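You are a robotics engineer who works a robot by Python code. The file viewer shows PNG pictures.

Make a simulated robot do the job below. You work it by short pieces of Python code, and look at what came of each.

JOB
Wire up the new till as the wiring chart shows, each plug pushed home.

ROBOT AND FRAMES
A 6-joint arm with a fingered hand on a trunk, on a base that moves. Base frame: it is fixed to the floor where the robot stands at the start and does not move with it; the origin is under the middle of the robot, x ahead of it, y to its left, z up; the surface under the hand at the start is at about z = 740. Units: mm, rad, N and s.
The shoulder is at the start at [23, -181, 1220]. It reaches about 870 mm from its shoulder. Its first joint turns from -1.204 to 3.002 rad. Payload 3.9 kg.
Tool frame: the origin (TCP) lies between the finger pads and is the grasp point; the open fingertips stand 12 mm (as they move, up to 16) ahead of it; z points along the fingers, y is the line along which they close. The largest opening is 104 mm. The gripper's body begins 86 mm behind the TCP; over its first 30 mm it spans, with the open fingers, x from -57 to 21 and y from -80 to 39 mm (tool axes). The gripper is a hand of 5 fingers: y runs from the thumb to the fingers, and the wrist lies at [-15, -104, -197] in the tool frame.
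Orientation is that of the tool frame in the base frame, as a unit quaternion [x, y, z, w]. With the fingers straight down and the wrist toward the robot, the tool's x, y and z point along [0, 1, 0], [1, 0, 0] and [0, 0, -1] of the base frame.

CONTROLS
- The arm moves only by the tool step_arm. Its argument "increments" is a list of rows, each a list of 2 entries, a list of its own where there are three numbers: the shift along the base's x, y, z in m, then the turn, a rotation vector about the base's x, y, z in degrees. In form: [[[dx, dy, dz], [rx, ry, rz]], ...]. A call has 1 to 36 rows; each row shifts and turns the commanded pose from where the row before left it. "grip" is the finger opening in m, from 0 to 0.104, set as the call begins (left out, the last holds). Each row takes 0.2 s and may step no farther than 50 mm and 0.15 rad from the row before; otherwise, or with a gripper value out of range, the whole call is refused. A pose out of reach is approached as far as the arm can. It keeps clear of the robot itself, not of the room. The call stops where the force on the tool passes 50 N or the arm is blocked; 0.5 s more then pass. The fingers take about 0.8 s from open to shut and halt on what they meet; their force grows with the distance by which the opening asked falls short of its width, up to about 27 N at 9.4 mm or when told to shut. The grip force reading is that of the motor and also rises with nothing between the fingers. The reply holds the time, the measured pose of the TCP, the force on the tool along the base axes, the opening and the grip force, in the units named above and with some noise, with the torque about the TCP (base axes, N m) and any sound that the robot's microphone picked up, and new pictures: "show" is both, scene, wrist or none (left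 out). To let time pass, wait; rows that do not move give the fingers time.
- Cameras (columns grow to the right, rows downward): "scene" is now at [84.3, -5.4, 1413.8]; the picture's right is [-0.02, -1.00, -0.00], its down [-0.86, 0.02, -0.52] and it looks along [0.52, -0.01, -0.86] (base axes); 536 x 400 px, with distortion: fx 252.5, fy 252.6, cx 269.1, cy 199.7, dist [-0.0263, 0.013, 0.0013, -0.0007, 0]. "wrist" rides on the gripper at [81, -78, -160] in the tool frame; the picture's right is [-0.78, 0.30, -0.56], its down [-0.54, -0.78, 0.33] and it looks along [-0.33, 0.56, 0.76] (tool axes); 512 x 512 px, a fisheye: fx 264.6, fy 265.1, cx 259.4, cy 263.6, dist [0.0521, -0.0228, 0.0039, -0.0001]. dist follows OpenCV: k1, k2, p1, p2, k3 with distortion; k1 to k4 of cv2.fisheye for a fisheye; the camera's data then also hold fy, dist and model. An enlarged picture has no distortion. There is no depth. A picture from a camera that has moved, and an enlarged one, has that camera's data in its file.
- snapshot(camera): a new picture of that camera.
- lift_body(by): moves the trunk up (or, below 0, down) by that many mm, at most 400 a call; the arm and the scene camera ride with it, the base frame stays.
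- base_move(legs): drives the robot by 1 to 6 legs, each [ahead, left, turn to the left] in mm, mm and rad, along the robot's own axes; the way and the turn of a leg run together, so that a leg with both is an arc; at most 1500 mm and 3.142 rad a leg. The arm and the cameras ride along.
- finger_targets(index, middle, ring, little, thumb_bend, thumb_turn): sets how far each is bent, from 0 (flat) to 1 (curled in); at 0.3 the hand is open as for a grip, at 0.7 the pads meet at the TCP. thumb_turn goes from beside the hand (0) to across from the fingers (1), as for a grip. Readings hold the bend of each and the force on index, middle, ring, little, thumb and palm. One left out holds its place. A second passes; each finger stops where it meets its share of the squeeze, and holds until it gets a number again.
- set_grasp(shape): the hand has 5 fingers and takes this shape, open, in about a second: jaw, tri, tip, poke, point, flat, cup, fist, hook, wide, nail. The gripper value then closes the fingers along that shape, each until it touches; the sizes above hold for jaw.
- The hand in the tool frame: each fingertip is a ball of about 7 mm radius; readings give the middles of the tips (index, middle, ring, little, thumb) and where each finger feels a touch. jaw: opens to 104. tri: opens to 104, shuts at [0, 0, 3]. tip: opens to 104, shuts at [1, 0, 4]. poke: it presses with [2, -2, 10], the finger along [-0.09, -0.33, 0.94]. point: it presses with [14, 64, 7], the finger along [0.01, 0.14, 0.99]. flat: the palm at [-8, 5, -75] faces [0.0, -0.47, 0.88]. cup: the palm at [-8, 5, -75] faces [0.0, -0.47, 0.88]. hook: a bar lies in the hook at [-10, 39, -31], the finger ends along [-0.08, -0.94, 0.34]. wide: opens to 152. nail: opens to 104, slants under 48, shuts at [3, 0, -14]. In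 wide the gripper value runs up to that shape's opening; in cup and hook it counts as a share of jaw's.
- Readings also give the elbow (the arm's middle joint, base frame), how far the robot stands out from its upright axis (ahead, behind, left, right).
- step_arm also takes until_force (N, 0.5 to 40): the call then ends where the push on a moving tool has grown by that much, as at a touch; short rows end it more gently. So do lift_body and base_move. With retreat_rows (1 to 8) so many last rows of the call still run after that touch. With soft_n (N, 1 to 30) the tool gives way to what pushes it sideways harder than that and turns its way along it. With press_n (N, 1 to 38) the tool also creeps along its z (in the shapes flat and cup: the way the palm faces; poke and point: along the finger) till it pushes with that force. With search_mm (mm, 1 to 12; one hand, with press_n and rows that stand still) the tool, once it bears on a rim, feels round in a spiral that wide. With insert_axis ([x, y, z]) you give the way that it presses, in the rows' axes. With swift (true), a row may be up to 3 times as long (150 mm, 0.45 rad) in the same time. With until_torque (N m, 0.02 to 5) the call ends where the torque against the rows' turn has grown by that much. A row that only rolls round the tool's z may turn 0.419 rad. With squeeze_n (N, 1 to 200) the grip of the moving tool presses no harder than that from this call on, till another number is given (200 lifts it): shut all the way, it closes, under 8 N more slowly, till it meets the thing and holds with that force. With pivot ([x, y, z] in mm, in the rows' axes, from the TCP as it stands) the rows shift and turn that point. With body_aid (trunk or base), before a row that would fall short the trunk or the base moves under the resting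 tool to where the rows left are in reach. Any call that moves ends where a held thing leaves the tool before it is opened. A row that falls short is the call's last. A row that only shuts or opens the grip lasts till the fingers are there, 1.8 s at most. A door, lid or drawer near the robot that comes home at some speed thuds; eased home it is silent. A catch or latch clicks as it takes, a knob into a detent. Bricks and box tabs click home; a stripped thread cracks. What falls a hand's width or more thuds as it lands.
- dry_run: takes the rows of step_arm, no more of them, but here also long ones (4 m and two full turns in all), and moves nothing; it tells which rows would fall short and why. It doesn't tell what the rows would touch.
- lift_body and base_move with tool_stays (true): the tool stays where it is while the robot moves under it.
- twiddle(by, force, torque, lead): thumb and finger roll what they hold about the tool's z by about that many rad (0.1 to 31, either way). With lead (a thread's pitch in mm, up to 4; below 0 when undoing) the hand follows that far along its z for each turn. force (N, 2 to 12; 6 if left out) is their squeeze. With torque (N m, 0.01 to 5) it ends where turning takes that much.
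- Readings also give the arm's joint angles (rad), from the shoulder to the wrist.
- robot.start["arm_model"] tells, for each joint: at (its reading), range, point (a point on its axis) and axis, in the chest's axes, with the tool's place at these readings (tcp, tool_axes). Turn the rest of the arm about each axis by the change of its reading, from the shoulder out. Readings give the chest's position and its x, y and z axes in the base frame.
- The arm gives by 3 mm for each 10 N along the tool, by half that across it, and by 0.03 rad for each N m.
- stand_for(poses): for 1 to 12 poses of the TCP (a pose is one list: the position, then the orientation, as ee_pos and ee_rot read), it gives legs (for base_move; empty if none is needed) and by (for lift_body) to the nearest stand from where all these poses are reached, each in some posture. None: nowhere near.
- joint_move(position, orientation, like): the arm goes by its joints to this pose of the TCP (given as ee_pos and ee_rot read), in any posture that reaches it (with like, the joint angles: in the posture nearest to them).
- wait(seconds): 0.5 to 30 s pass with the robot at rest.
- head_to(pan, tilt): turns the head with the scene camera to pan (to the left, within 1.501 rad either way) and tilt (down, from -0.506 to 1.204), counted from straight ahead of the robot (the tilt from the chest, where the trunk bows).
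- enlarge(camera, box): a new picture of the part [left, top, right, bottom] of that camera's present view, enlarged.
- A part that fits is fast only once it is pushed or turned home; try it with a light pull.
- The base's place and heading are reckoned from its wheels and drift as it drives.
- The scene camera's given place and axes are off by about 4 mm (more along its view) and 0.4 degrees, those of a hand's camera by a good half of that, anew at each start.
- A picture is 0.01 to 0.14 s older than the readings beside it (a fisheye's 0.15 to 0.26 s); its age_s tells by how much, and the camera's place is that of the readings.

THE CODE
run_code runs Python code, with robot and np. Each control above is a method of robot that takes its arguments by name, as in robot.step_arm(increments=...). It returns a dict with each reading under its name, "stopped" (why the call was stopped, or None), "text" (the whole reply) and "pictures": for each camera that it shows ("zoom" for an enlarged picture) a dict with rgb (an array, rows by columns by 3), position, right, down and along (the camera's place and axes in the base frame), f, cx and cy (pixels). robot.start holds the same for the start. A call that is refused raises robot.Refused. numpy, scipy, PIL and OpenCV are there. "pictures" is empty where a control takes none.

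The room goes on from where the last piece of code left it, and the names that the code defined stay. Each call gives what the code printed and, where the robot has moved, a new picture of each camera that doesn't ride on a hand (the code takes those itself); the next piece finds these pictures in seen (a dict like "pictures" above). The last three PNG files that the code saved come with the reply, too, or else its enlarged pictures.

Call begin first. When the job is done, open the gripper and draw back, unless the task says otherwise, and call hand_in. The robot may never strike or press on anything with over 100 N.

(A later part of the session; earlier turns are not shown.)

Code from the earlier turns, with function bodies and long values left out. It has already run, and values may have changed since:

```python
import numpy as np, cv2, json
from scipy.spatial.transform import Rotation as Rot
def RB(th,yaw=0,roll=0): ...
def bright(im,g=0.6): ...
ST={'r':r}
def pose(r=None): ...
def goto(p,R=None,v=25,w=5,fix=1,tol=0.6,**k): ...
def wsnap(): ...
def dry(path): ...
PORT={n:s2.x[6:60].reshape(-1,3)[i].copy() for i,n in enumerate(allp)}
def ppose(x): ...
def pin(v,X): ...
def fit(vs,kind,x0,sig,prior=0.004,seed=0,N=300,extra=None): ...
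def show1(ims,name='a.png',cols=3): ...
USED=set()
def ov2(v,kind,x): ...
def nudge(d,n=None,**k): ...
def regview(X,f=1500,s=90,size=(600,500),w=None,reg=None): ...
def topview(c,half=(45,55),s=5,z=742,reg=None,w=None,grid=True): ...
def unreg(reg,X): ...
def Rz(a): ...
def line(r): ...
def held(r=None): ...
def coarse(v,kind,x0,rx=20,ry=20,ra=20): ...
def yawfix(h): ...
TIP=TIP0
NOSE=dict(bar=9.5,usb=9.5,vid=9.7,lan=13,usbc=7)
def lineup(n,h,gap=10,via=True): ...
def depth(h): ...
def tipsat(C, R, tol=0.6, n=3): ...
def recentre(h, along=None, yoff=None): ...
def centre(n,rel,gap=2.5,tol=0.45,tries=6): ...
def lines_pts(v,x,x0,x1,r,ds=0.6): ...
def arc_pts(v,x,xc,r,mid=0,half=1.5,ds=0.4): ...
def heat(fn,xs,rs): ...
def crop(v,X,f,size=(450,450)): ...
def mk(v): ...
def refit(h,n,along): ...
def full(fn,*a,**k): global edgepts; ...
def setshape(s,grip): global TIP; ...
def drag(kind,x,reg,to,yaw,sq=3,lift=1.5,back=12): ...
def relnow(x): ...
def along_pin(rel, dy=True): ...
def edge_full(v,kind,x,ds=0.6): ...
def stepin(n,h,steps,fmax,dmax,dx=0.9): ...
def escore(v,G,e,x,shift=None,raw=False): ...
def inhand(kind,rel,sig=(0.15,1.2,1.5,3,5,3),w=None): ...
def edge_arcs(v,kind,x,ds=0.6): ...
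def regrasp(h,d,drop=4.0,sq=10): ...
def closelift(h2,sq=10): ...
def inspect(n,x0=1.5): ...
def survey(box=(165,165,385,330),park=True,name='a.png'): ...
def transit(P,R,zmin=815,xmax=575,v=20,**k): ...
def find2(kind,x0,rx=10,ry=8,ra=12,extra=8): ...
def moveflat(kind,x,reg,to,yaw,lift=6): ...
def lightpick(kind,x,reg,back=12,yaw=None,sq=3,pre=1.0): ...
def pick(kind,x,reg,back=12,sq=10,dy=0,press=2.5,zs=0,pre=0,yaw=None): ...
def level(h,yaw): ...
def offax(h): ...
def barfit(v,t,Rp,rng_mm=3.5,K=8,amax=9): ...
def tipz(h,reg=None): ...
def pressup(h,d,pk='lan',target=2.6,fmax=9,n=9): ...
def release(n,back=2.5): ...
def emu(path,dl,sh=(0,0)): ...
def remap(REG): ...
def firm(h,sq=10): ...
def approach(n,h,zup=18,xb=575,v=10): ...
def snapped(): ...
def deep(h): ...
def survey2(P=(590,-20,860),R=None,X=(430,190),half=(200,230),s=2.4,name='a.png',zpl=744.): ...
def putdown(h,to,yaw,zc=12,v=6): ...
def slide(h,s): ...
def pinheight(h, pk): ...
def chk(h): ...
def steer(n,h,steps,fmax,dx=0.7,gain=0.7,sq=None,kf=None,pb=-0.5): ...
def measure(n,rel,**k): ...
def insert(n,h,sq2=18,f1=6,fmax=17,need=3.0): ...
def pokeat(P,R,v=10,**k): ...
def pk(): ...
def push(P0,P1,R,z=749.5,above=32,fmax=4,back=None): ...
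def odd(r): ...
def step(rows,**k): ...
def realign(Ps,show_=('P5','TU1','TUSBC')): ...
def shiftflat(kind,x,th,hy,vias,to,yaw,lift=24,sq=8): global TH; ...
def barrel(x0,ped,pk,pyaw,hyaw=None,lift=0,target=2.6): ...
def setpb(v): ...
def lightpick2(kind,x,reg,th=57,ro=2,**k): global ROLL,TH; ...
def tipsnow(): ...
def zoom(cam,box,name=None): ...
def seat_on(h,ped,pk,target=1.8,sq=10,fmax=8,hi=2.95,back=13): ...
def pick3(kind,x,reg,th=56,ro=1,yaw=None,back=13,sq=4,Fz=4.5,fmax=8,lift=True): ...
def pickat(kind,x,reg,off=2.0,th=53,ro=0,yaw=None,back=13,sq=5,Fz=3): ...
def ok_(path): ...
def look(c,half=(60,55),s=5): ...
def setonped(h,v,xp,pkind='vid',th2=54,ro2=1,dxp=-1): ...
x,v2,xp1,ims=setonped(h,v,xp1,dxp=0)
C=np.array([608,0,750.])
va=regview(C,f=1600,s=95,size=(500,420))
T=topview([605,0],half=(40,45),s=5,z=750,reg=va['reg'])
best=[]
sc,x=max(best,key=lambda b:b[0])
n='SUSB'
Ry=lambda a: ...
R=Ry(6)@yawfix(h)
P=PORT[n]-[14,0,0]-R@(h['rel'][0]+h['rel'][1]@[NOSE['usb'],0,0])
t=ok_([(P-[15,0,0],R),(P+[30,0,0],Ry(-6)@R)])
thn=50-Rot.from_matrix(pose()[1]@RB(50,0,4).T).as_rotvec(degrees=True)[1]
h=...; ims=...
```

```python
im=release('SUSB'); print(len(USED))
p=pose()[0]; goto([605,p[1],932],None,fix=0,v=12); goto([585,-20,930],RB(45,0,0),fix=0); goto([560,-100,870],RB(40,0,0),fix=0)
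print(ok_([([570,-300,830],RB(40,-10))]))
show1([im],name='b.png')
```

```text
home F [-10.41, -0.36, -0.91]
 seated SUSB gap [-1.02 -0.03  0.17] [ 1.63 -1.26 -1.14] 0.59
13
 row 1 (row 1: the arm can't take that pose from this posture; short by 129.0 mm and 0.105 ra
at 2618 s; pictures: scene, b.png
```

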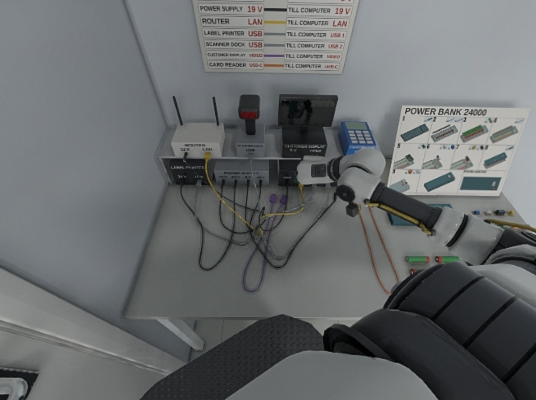

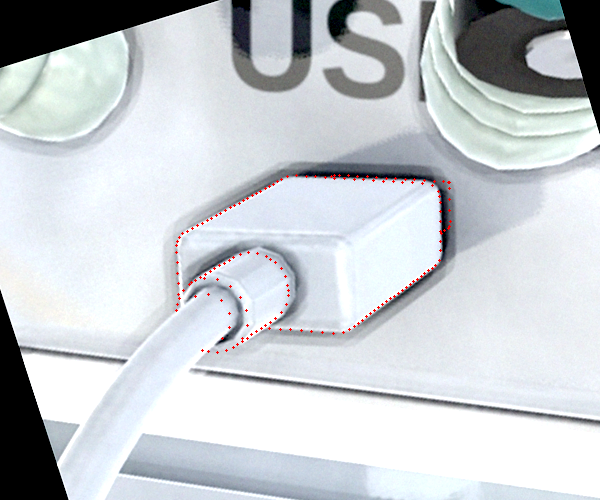

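```python
goto([545,-40,870],RB(40,0,0),fix=0)
r=robot.base_move(legs=[[10,0,-0.32]]); ST['r']=r; print(r['stopped'],odd(r),r['robot x, y, heading'],r['ee_pos'])
ST['r']=robot.head_to(pan=-0.21,tilt=0.85)
def tp(P,R): return (np.array(P,float)-R@TIP,R)
home=tp([560,-150,830],RB(45,0,2))
for nm,P,R in [('pu1',[582,0,750],RB(52,-6,3)),('pu2',[582,-42,750],RB(50,-25,3)),('or2',[582,-335,749],RB(58,0,1)),('TUSBC',[635,-294,772],RB(55,0,1)),
  ('D5',[636,-64,895],RB(55,0,0)),('D5b',[600,-64,895],RB(45,0,-5)),('DVID',[634,-134,895],RB(55,0,2)),('DVIDb',[600,-134,925],RB(40,0,2)),('CUSBC',[636,-279,895],RB(55,0,2)),('CUSBCb',[595,-279,920],RB(40,0,2))]:
    print(nm,ok_([home,tp(P,R)]))
```

```text
None [] [-45.1, 25.8, 0.198] [502.4, -220.5, 868.1]
pu1 ok
pu2 ok
or2 ok
TUSBC ok
D5 ok
D5b ok
DVID ok
DVIDb ok
CUSBC ok
CUSBCb ok
at 2622 s; pictures: scene
```

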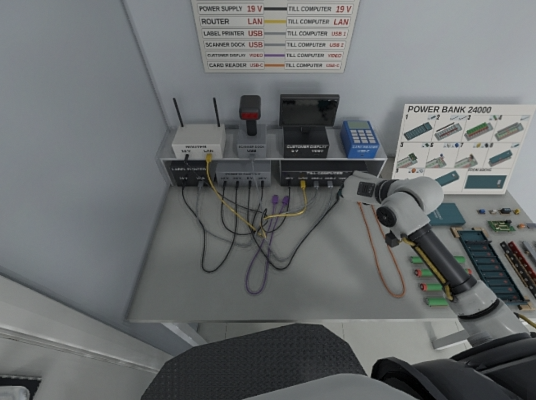

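```python
old={k:PORT[k].copy() for k in PORT}
realign([[585,-280,812],[580,-160,812],[580,-50,815]])
print({k:(PORT[k]-old[k]).round(1) for k in ('D5','CUSBC','T19','TVID')})
survey2(P=(560,-340,850),R=RB(30,-10),X=(470,-70),half=(270,210),s=2.3)
```

```text
reg TUSBC:0.10 TVID*:0.06 TU1*:0.11 TLAN*:0.07 D5:0.12 D5*:0.11 T19*:0.06 [-0.06 -0.02 -0.08] [-0.68 -2.03  0.18]
 reg TVID:0.05 TVID*:0.08 TU2*:0.03 TUSBC:0.08 TUSBC*:0.04 T19*:0.11 P19*:0.04 SUSB*:0.06 [-0.06 -0.14 -0.03] [ 0.47 -1.51 -0.5 ]
 reg DVID:0.28 TU1*:0.06 TLAN*:0.10 TU2*:0.05 P5*:0.10 P24*:0.05 [-0.1   0.22 -0.08] [ 0.08 -1.09  2.05]
{'L24': [-0.5, 1.9, 0.0], 'P19': [-0.2, 1.9, 0.0], 'TUSBC': [0.1, 1.9, 0.0]}
{'D5': array([-0.2,  1.8,  0. ]), 'CUSBC': array([0.1, 1.8, 0. ]), 'T19': array([-0.1,  1.9,  0. ]), 'TVID': array([0.1, 1.9, 0. ])}
at 2633 s; pictures: scene, a.png
```

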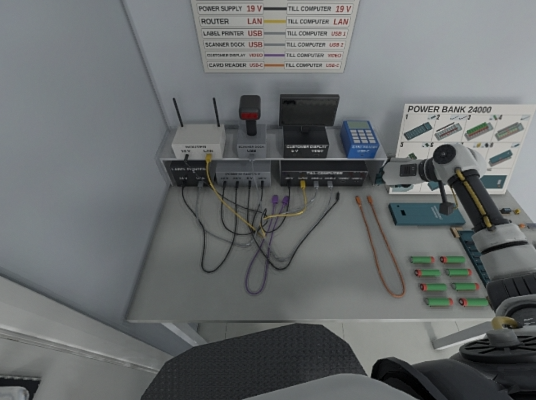

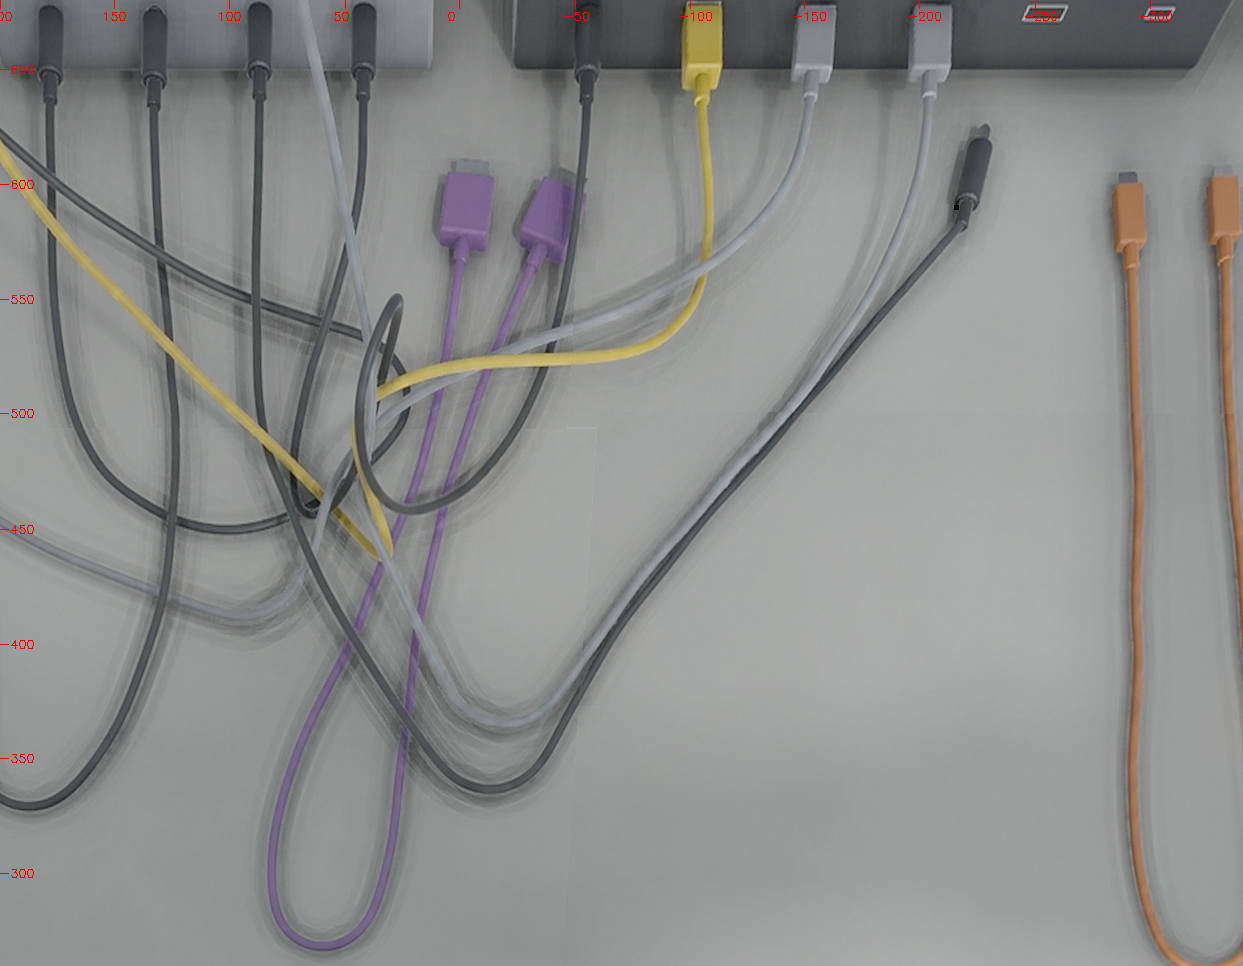

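```python
x,v2,ims=find2('bar',[612,-226,-14]); xD2=x.copy()
T=topview([590,-230],half=(60,50),s=5,z=745,reg=v2['reg'])
show1(ims+[T['show']])
```

```text
find [ 610.11 -226.68  745.4   -13.27   -0.      0.  ] 0.54 [0.46 0.49 0.58]
 find2 [ 609.58 -227.04  745.94  -13.74    0.     -0.  ] 0.55
at 2639 s; pictures: scene, a.png
```

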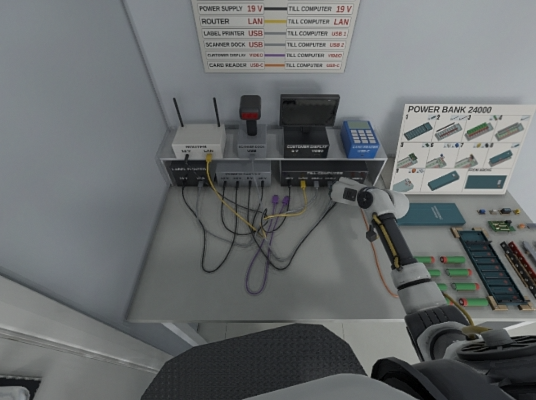

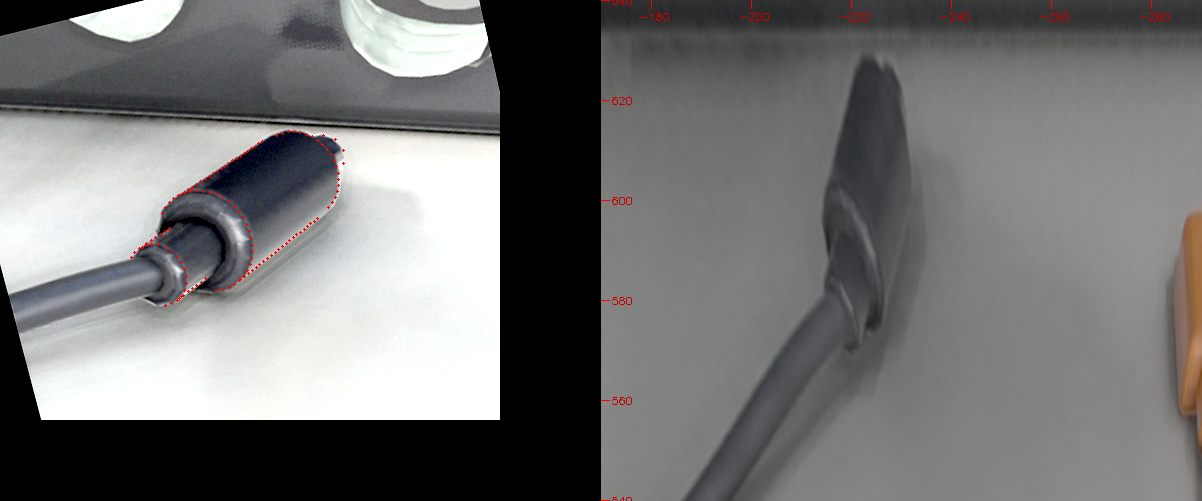

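```python
R=RB(57,-15,1); t=ok_([tp([540,-245,762],R),tp([487,-250,750],R)]); print(t); assert t=='ok'
h=pick3('bar',xD2,v2['reg'],th=57,ro=1,yaw=-10,back=13,sq=4)
xD2=putdown(h,[500,-252],-18,zc=9,v=12)
ST['r']=robot.wait(seconds=0.5); v=regview(xD2[:3]-[13,0,0],f=1100,s=150); xD2,sc=full(coarse,v,'bar',xD2,10,10,24); print(xD2,sc)
show1([h['im'],full(ov2,v,'bar',xD2)])
```

```text
ok
 down: tips z 8.0 9.1 (table 8.8) off [0.91 0.28] F [-1.55  0.1   5.22] ff [0.0, 0.1, 0.0, 0.0, 4.6, 0.0]
 tips at -13.3 along, off axis [0.28 1.06 3.64] ypr [-13.07   0.56  -0.24] sc 0.48 d 20.9
  ff [4.8, 0.1, 0.0, 0.0, 4.5, 0.1]
 put down, held on the way: True
[ 501.81 -254.09  745.4   -16.99   -0.     -0.  ] 0.6884096352293587
at 2663 s; pictures: scene, a.png
```

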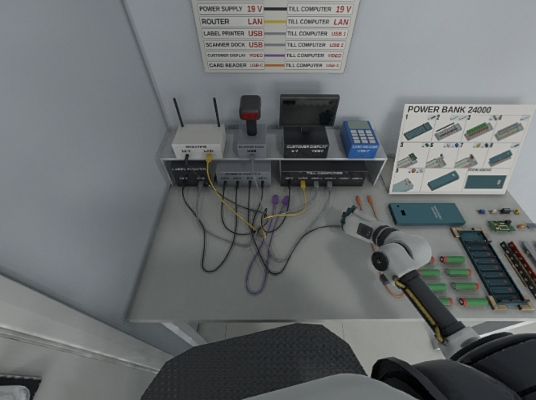

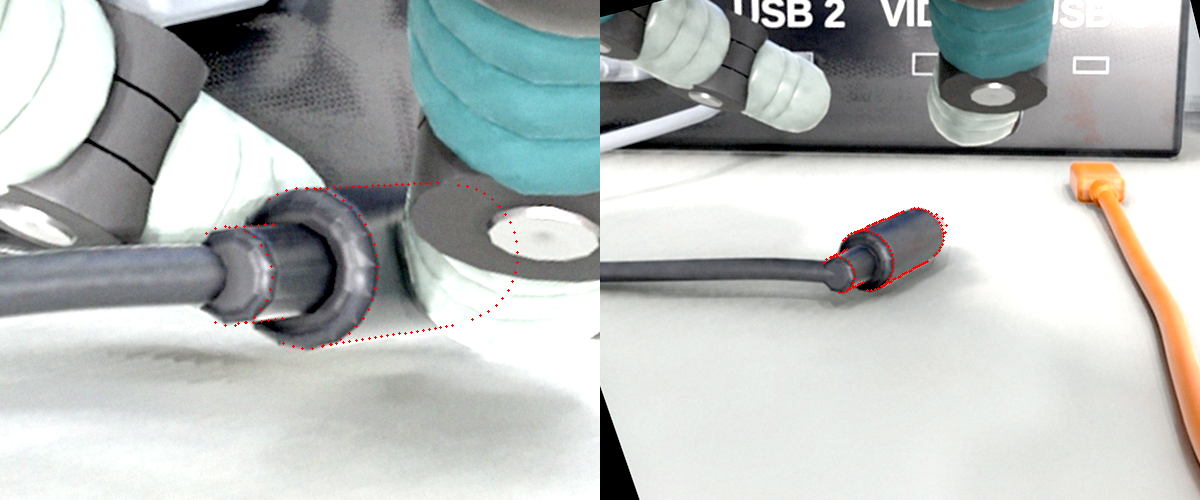

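```python
R=RB(35,-15,4); goto([520,-230,830],R,fix=0,grip=0.029); goto([575,-60,840],R,fix=0); goto(np.array([580,-35,800.])-R@TIP,R,fix=0,v=10); ST['r']=robot.wait(seconds=0.5)
v1=regview([583,-25,746],f=1100,s=150,size=(600,500))
xp2,sc=coarse(v1,'vid',np.array([598,-44,745.3,-22,0,0.]),8,8,16); print(xp2,sc)
xp1,sc=coarse(v1,'vid',np.array([597,-2,745.3,-6,0,0.]),8,8,12); print(xp1,sc)
w=wsnap(); z=zoom('scene',[215,160,335,280])
show1([ov2(v1,'vid',xp2),cv2.resize(bright(w['rgb']),(600,600)),cv2.resize(bright(z['rgb']),(600,600))])
```

```text
[590.57 -45.88 745.3  -24.55  -0.     0.  ] 0.4277993231246076
[595.36  -4.69 745.3   -7.73   0.     0.  ] 0.50662340411348
at 2669 s; pictures: scene, a.png
```

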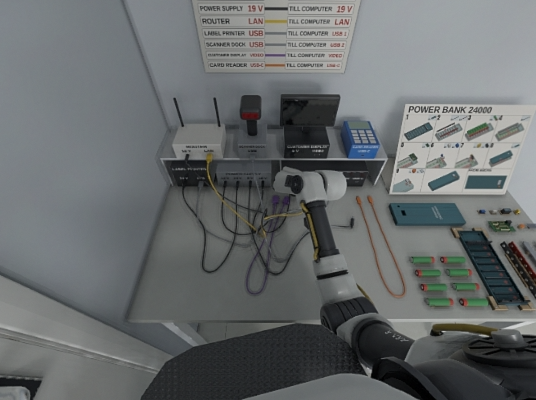

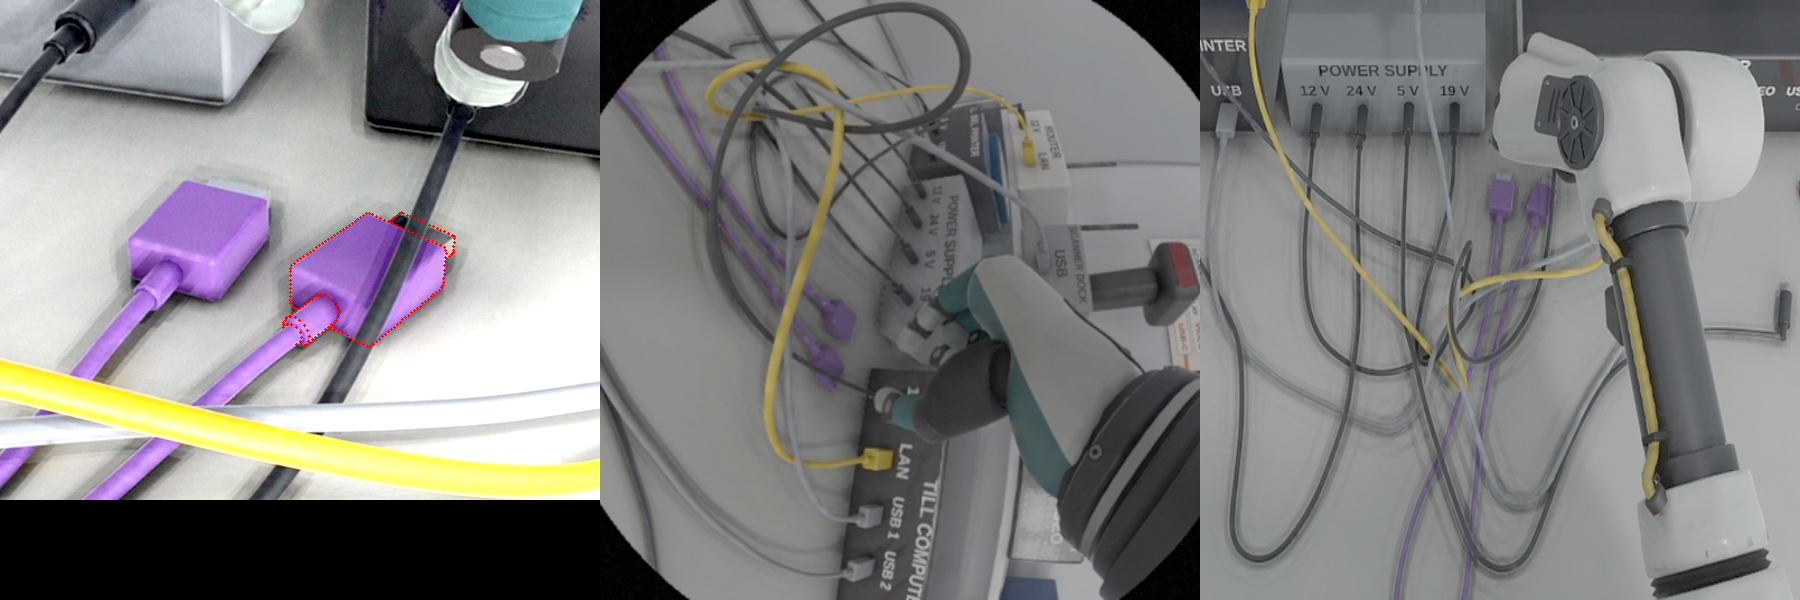

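```python
R=RB(35,25,4); goto(np.array([580,-45,812.])-R@TIP,R,fix=0,v=10); ST['r']=robot.wait(seconds=0.5)
vb=regview([580,-40,752],f=1300,s=130,size=(600,500))
xp2,sc=fit([v1,vb],'vid',xp2,[1.5,1.5,0.3,3,1,1],prior=0.002); print(xp2,sc)
a=ov2(vb,'vid',xp2).copy(); b=ov2(v1,'vid',xp2).copy()
for X in (560,575,590):
    for zz in (750,755,760,765):
        for im,vv in ((a,vb),(b,v1)):
            u=pin(vv,np.array([X,-50+(590-X)*0.15,zz])); cv2.circle(im,(int(u[0]),int(u[1])),2,(0,200,0),-1)
            if zz==750: cv2.putText(im,str(X),(int(u[0])+4,int(u[1])+8),0,0.4,(0,120,0))
show1([a,b])
```

```text
[590.47 -45.68 745.36 -23.23   1.    -0.73] 0.4521677634746356
at 2672 s; pictures: scene, a.png
```

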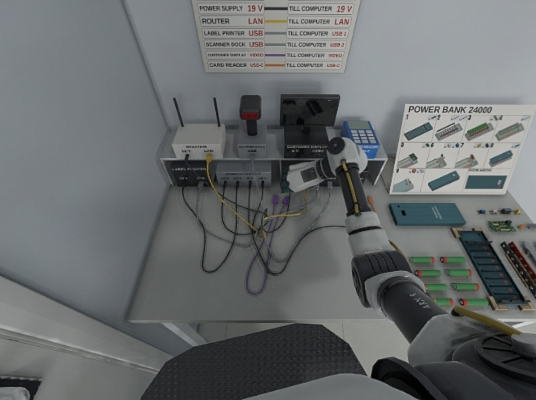

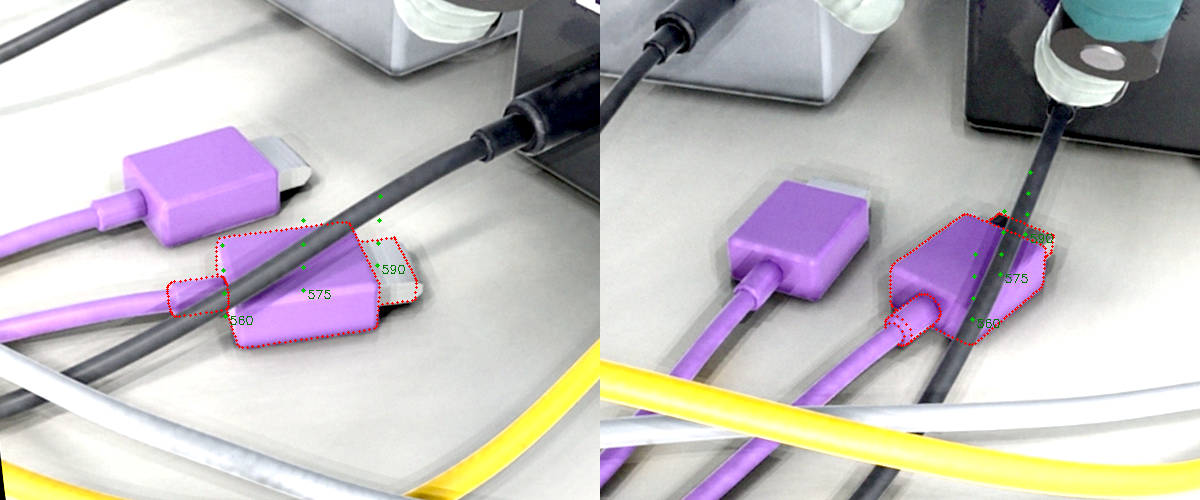

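```python
R=RB(52,-17,3); t,Rp=ppose(xp2); C0=t+Rp@[-13,0,0]; C=unreg(v1['reg'],C0); ey=Rz(-17)@[0,1,0]
Ch=C.copy(); Ch[2]=800; goto(Ch+ey*24-R@TIP,R,fix=0,v=10,grip=0.028)
Ch[2]=766; r=goto(Ch+ey*24-R@TIP,R,fix=0,v=6,until_force=3); ST['r']=robot.wait(seconds=0.5); a,b=tipsnow(); print(a,b,ST['r']['mean force'])
nudge([0,0,761-b[2]],until_force=2.5); ST['r']=robot.wait(seconds=0.5); i1=regview(C0+[0,0,8],f=1300,s=130)['rgb']
r=nudge(-ey*24,n=8,until_force=3); ST['r']=robot.wait(seconds=0.5); a,b=tipsnow(); print(a,b,C0,ST['r']['mean force'],r['stopped'])
v2=regview(C0+[0,0,4],f=1500,s=110); show1([i1,ov2(v2,'vid',xp2)])
```

```text
[594.22  -0.39 768.24] [580.75 -40.35 766.19] [0.19, -0.15, 0.07]
[585.94 -22.25 762.27] [572.82 -63.07 760.72] [578.53 -40.55 745.58] [0.39, 0.57, 0.46] None
at 2682 s; pictures: scene, a.png
```

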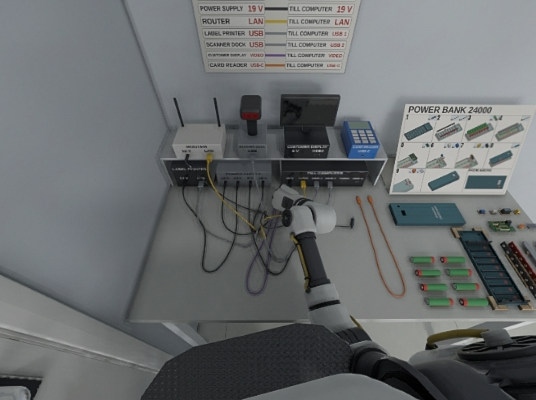

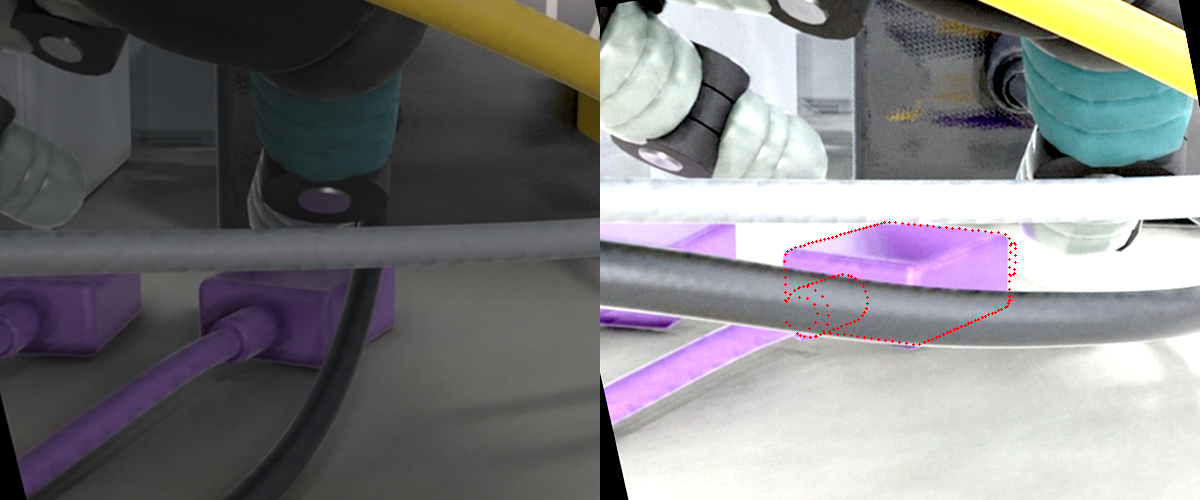

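```python
h=pick3('vid',xp2,v2['reg'],th=52,ro=1.5,yaw=-19,back=13,sq=8); ims=[h['im']]
step([[[-0.001,0.002,0.001],[0,0,0]]]*5,grip=0,squeeze_n=24); nudge([0,4,28],n=6); h=chk(h)
show1(ims)
```

```text
down: tips z 10.3 9.7 (table 9.2) off [-0.43  1.24] F [ 0.09 -0.92  4.67] ff [3.3, 0.0, 0.0, 0.0, 1.8, 0.0]
 tips at -12.9 along, off axis [0.26 0.59 5.18] ypr [-23.06   0.08  -0.58] sc 0.49 d 32.5
  ff [5.1, 0.1, 0.1, 0.0, 5.2, 0.1]
 tips at -12.5 along, off axis [0.29 0.69 4.22] ypr [-26.58  -0.67  -0.73] sc 0.5 d 29.7
   F [0.11, 0.46, -0.06] 11.8 [574.0, -38.0, 752.7]
at 2700 s; pictures: scene, a.png
```

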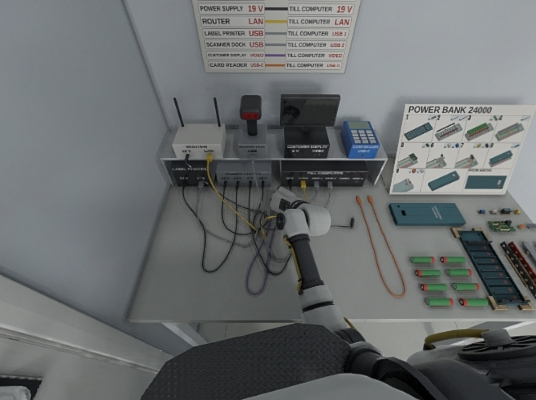

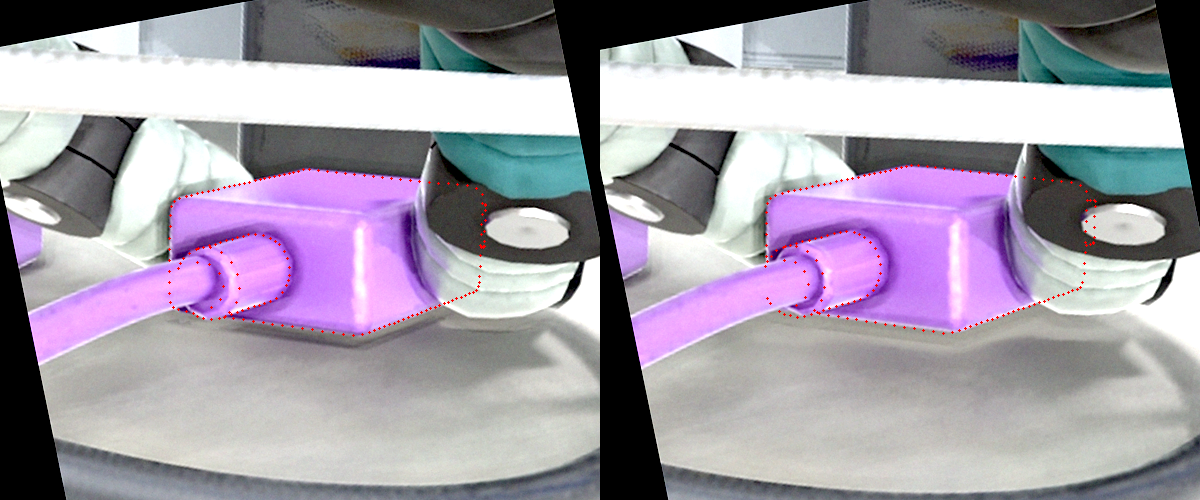

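```python
print(ST['r']['text'])
print(dry([(pose()[0]+[0,4,28],pose()[1])]))
print(dry([(pose()[0]+[3,-4,28],Rz(8)@pose()[1])]))
```

```text
time_s: 2700.1
ee_pos: [574.0, -38.0, 752.7]
ee_rot: [0.155, 0.885, -0.063, 0.434]
wrist_force: [0.9, -0.4, -0.1]
mean force: [0.11, 0.46, -0.06]
wrist_torque: [0.01, -0.03, 0.0]
finger_gap: 12.9
gripper_force: 10.8
shape: tip
bend: [0.63, 1.0, 1.0, 1.0, 0.65, 1.0]
finger forces: [11.8, 0.0, 0.0, 0.0, 11.7, 0.1]
fingertips: [[1.1, 15.0, 4.4], [-9.2, -2.4, -57.4], [-24.7, -5.2, -64.7], [-37.4, -6.3, -70.1], [-1.1, -14.7, 3.2]]
touch: [[1.5, 10.9, 4.0], -, -, -, [-1.1, -9.9, 4.1]]
joint angles: [0.215, -0.086, 0.0, 1.517, 0.25, -0.651, -1.497]
elbow: [90.9, -101.0, 898.2]
trunk travel left (down, up): [-326.0, 132.0]
robot x, y, heading: [-45.1, 25.8, 0.2]
stands out: [617.0, 298.0, 295.0, 297.0]
chest position: [-63.1, 23.0, 1221.1]
chest axes: [[0.9782, 0.2021, -0.0479], [-0.2023, 0.9793, 0.0017], [0.0473, 0.008, 0.9989]]
head pan, tilt: [-0.211, 0.85]
stops so far: 2
would fall short: row 1 (row 1: the arm would meet the robot's body; short by 29.0 mm and 0.0 rad; another posture of the arm reaches the last pose; with body_aid the robot looks for a place from which the rows are in reach)
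fingertips at the last pose, as now bent (base frame): [[583.0, -22.0, 776.0], [536.0, -25.0, 823.0], [539.0, -29.0, 839.0], [542.0, -31.0, 852.0], [573.0, -50.0, 779.0]]
every row is in reach
fingertips at the last pose, as now bent (base frame): [[584.0, -29.0, 776.0], [538.0, -38.0, 823.0], [541.0, -42.0, 839.0], [544.0, -44.0, 852.0], [578.0, -58.0, 779.0]]
at 2700 s; pictures: scene
```

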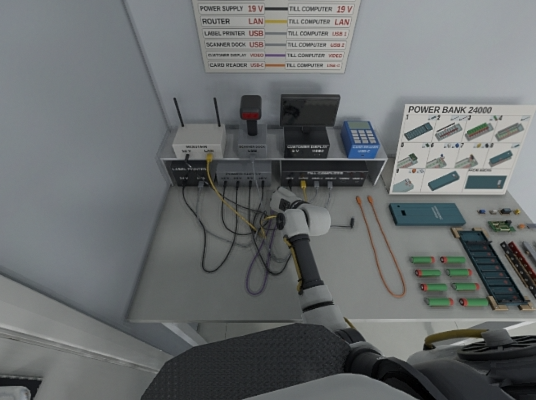

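```python
ims=[]
p,R0=pose(); goto(p+[0,2,8],Rz(8)@R0,v=3,w=3,fix=0); r=goto(p+[0,6,48],Rz(20)@R0,v=7,w=3,fix=0); print(odd(r)); h=chk(h)
R=RB(50,0,2); r=goto([575,-140,805],R,v=12,w=3,fix=0,until_force=4); h=chk(h)
z=zoom('scene',[215,160,375,300]); show1(ims+[cv2.resize(bright(z['rgb']),(600,525))])
```

```text
["joints allow a turn about the tool's z of: [1.047, -1.745]"]
 tips at -12.3 along, off axis [-0.12  0.75  4.14] ypr [-6.3  -2.76 -0.99] sc 0.44 d 29.7
   F [-0.29, -0.19, 0.22] 11.9 [575.3, -35.2, 800.7]
 tips at -12.1 along, off axis [-0.13  0.41  4.29] ypr [-4.68 -2.13  0.18] sc 0.57 d 29.7
   F [-0.27, 0.27, -0.37] 12.3 [572.8, -137.7, 805.6]
at 2709 s; pictures: scene, a.png
```

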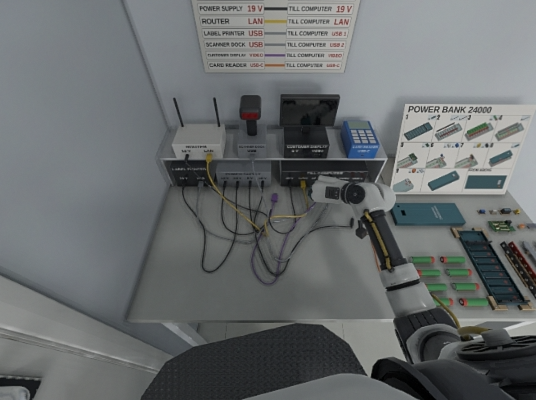

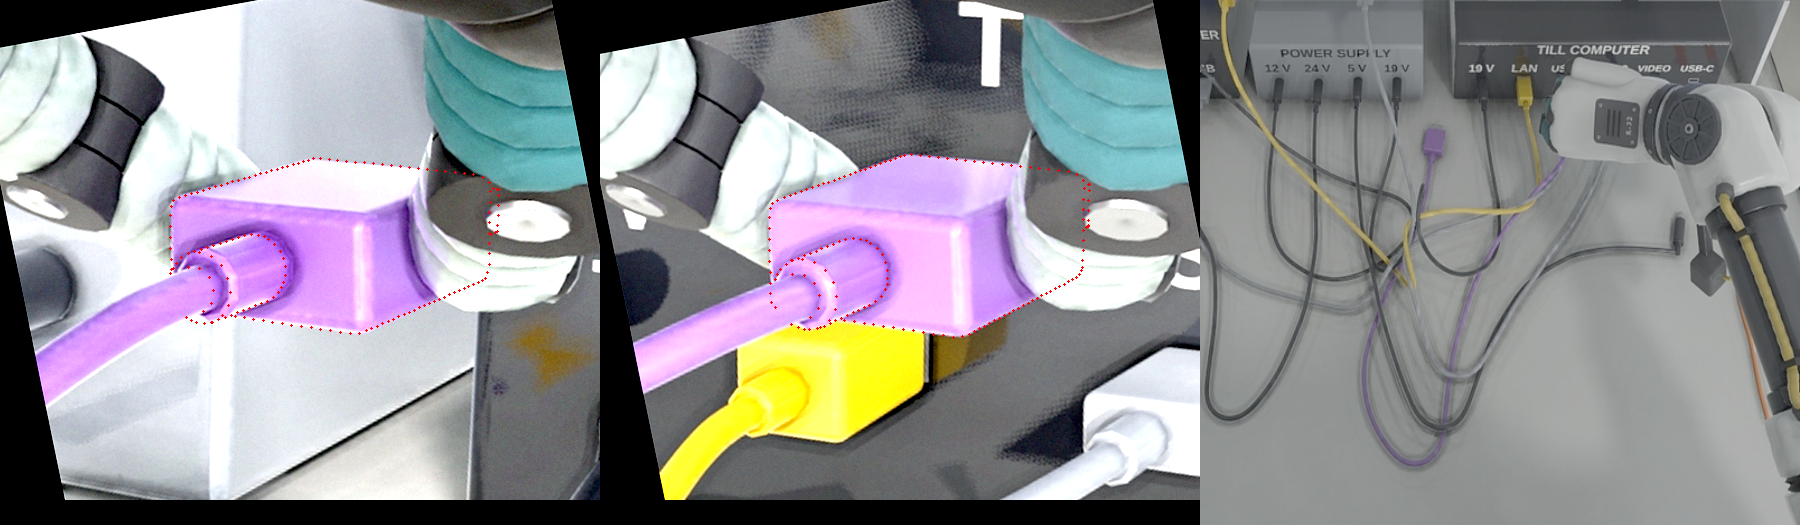

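```python
n='TVID'
r=goto([590,-275,800],yawfix(h),v=12,w=3,fix=0,until_force=4); print(r['stopped'],held())
h,ims=approach(n,h,zup=12,xb=590); show1(ims)
```

```text
None True
 TVID: err=[21.8  0.6 -3.2] ypr=[ 2.1  0.7 -2.3] sc=0.56 deep=-18.8 tips at -12.0 along, off axis [0.01 1.03 4.18] ypr [ 2.14  0.68 -2.35] sc 0.56 d 29.8
[614.9, -245.2, 774.7] None [0.01, -0.01, -0.03] 12.0 10.4 [11.3, 0.0, 0.0, 0.0, 11.3, 0.0] [1.1, 15.0, 4.4] [-1.8, -14.8, 2.9] [[1.0, 11.7, 3.8], None, None, None, [-0.5, -10.3, 3.5]] None
 TVID: err=[ 6.   2.2 -1.3] ypr=[-0.6 -0.4  0.3] sc=0.57 deep=-1.7 tips at -11.8 along, off axis [-0.02  0.33  3.89] ypr [-0.6  -0.39  0.32] sc 0.57 d 30.9
at 2720 s; pictures: scene, a.png
```

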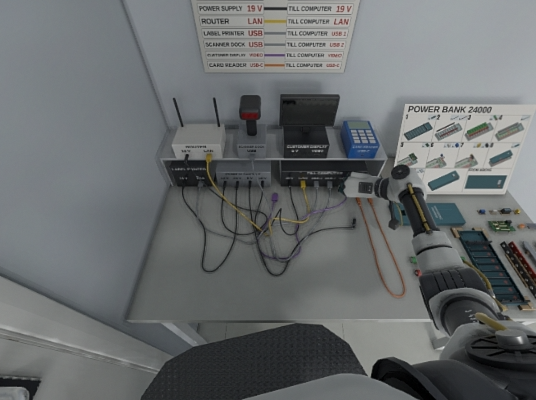

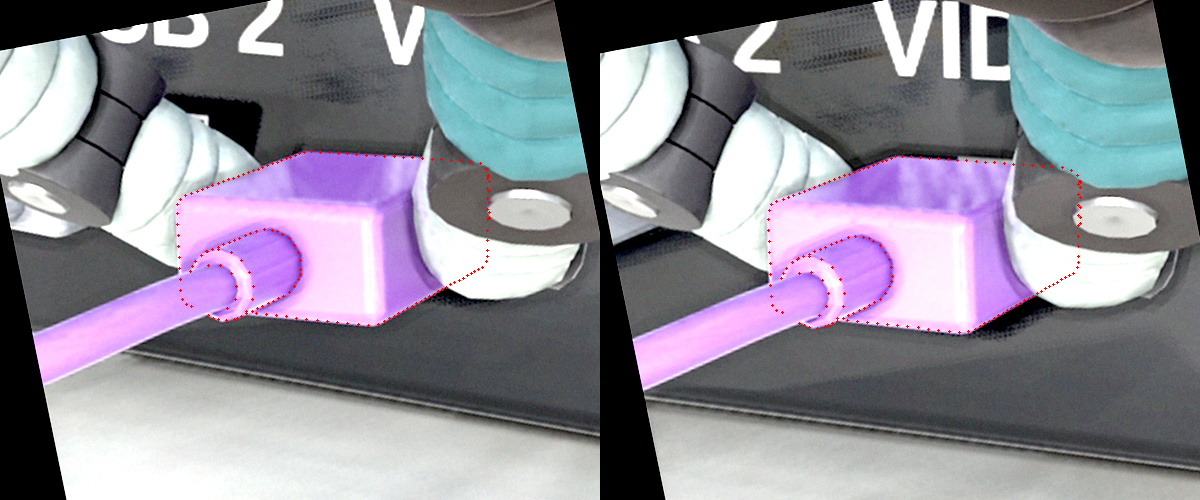

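```python
h,ims,ok=insert(n,h,sq2=24); print(ok); show1(ims)
```

```text
centred [ 1.28  0.17 -0.35] 5
 TVID: err=[ 1.6 -0.5  0.5] ypr=[-1.1 -0.3  2. ] sc=0.57 deep=-2.7
 TVID: err=[ 1.7 -0.5  0.5] ypr=[-1.1 -0.3  2. ] sc=0.57 deep=-2.8   F [0.03, -0.19, -0.11] [0.01, 0.04, -0.01] [12.1, 0.1, 0.0, 0.1, 12.1, 0.0] 
 TVID: err=[ 0.9  0.6 -0.5] ypr=[-1.3 -0.6  2.1] sc=0.57 deep=0.3   F [0.31, 0.15, 0.36] [0.02, 0.0, -0.02] [12.1, 0.1, 0.0, 0.0, 12.2, 0.1] 
 TVID: err=[ 0.7 -0.1 -0.9] ypr=[-0.1 -1.2  0.3] sc=0.57 deep=-0.2   F [0.39, 0.35, 0.16] [0.0, 0.02, 0.0] [12.5, 0.0, 0.0, 0.1, 12.2, 0.0] 
 TVID: err=[-0.2 -0.2 -0.4] ypr=[-0.  -0.5 -0. ] sc=0.58 deep=0.3   F [-0.43, -0.3, -0.27] [0.01, 0.01, 0.01] [12.2, 0.1, 0.0, 0.0, 12.5, 0.1] 
 TVID: err=[-0.4 -0.2 -0.4] ypr=[-1.7 -0.4  1.5] sc=0.57 deep=0.3   F [-0.62, 0.0, -0.17] [-0.02, 0.03, -0.02] [11.6, 0.0, 0.1, 0.0, 11.5, 0.1] 
 TVID: err=[-0.9  0.4 -0.3] ypr=[-1.6 -2.   1.4] sc=0.57 deep=1.7   F [-0.21, 0.25, 0.18] [-0.05, -0.02, 0.0] [12.0, 0.0, 0.0, 0.1, 11.8, 0.1] 
 TVID: err=[-1.   0.2 -0.3] ypr=[-1.2 -3.6  0.3] sc=0.56 deep=1.6   F [-0.92, -0.57, 0.43] [0.0, 0.01, -0.03] [12.1, 0.1, 0.0, 0.1, 12.7, 0.0] 
 TVID: err=[-1.8 -0.  -0.3] ypr=[-0.6 -2.4 -0.5] sc=0.54 deep=2.0   F [-2.26, -1.25, 0.13] [0.0, 0.0, -0.02] [23.7, 0.0, 0.0, 0.0, 24.7, 0.1] 
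 TVID: err=[-1.9 -0.3 -0.2] ypr=[ 0.2 -3.  -1.2] sc=0.54 deep=1.6   F [-2.64, -0.78, -0.09] 23.9 24.8 off 3.6
 TVID: err=[-2.6 -0.4 -0.1] ypr=[ 0.1 -1.7 -0.6] sc=0.54 deep=2.1   F [-3.71, -0.63, -0.08] 24.0 24.7 off 3.8
 TVID: err=[-2.6 -0.3 -0. ] ypr=[-0.  -1.7 -0.5] sc=0.54 deep=2.1   F [-3.72, -0.68, 0.14] 24.0 24.8 off 3.8
 TVID: err=[-2.8 -0.5 -0.1] ypr=[-1.3 -0.5  0.2] sc=0.56 deep=2.1   F [-4.17, -1.69, 0.38] 25.4 27.2 off 4.1
 TVID: err=[-3.8 -0.4  0. ] ypr=[-1.9 -1.3  1.6] sc=0.54 deep=3.2   F [-5.93, -0.38, 0.16] 26.4 27.1 off 4.2
 TVID: err=[-4.  -0.1 -0.1] ypr=[-2.5 -1.2  2. ] sc=0.56 deep=4.0   F [-6.6, -0.51, 0.59] 26.2 26.8 off 3.6
 deep 3.2350597304342097
 TVID: err=[-4.5 -0.1 -0.1] ypr=[-2.1 -1.2  2. ] sc=0.55 deep=4.5   F [-6.89, 0.56, 0.4] 26.6 26.4 off 3.6
 TVID: err=[-4.6 -0.2 -0.1] ypr=[-1.6  1.5  0.8] sc=0.54 deep=4.5   F [-6.76, 0.05, 0.03] 26.6 26.9 off 3.4
 TVID: err=[-5.4 -0.1 -0. ] ypr=[-1.  -1.8  0.9] sc=0.56 deep=5.2   F [-8.48, 0.39, 0.64] 26.8 26.4 off 3.2
 TVID: err=[-5.3 -0.1 -0.1] ypr=[-1.2 -0.4  0.8] sc=0.57 deep=5.3   F [-8.93, 0.06, -0.06] 26.7 26.7 off 3.2
 TVID: err=[-6.1 -0.1  0. ] ypr=[-0.9 -1.5  1. ] sc=0.56 deep=5.9   F [-10.14, 0.83, 0.84] 27.0 26.3 off 3.2
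 TVID: err=[-8.1  0.4  0.1] ypr=[-1.2  0.8  0.4] sc=0.56 deep=8.6   F [-11.71, 0.22, 0.83] 26.8 26.3 off 3.2
 TVID: err=[-8.3  0.4 -0. ] ypr=[-1.4  2.  -0.1] sc=0.52 deep=9.0   F [-8.76, 0.33, -0.07] 26.4 26.2 off 4.5
   >> heard: snap
 TVID: err=[-8.5  0.2  0.1] ypr=[-1.4  3.  -0.3] sc=0.53 deep=8.8   F [-9.13, -0.7, -0.28] 25.7 26.6 off 4.5
True
at 2753 s; pictures: scene, a.png
```

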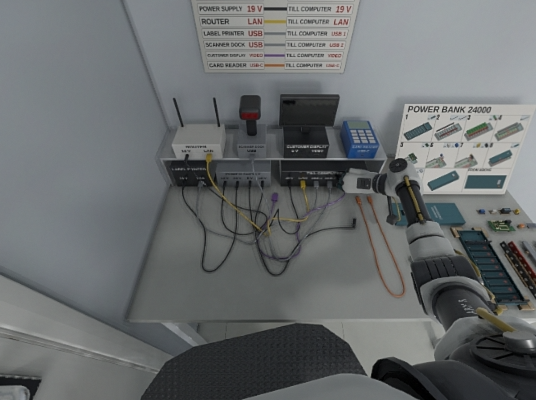

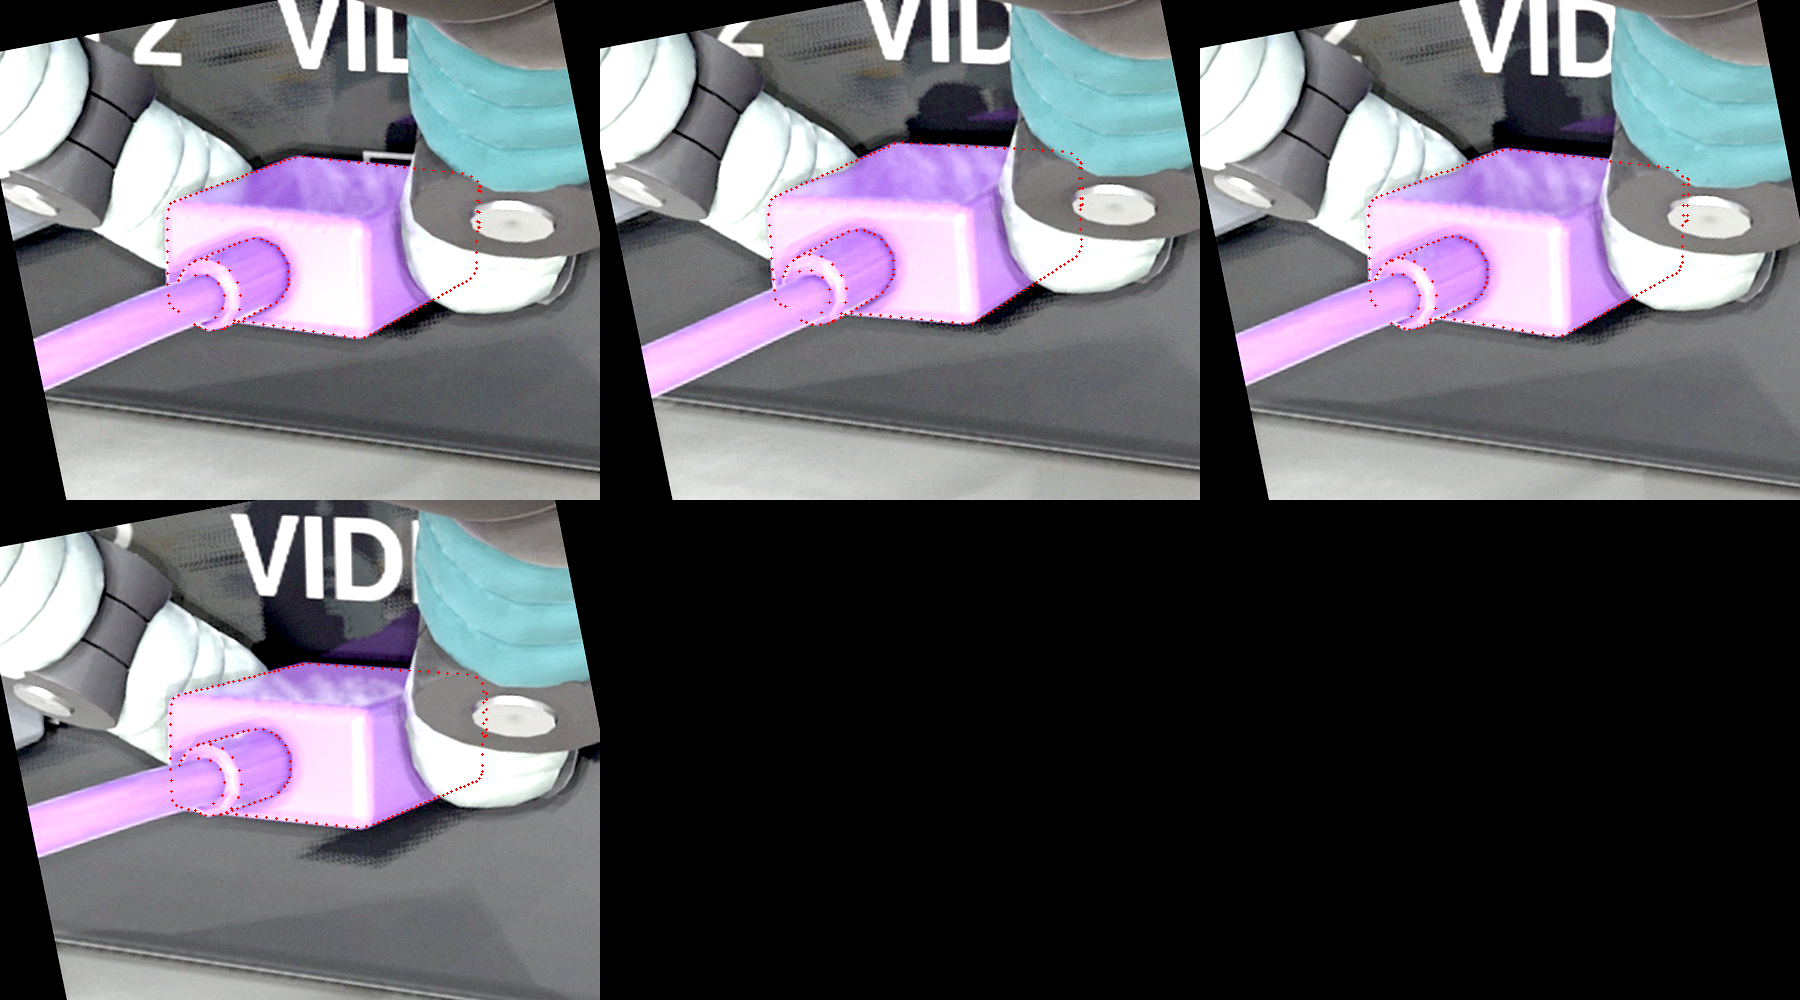

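```python
im=release('TVID'); print(len(USED)); show1([im],name='b.png')
survey2(P=(560,-340,850),R=RB(30,-10),X=(470,-90),half=(270,210),s=2.3)
```

```text
home F [-9.54, 0.03, 0.17]
 seated TVID gap [ 0.45 -0.07 -0.3 ] [-0.6   1.09 -0.88] 0.69
14
at 2762 s; pictures: scene, b.png, a.png
```

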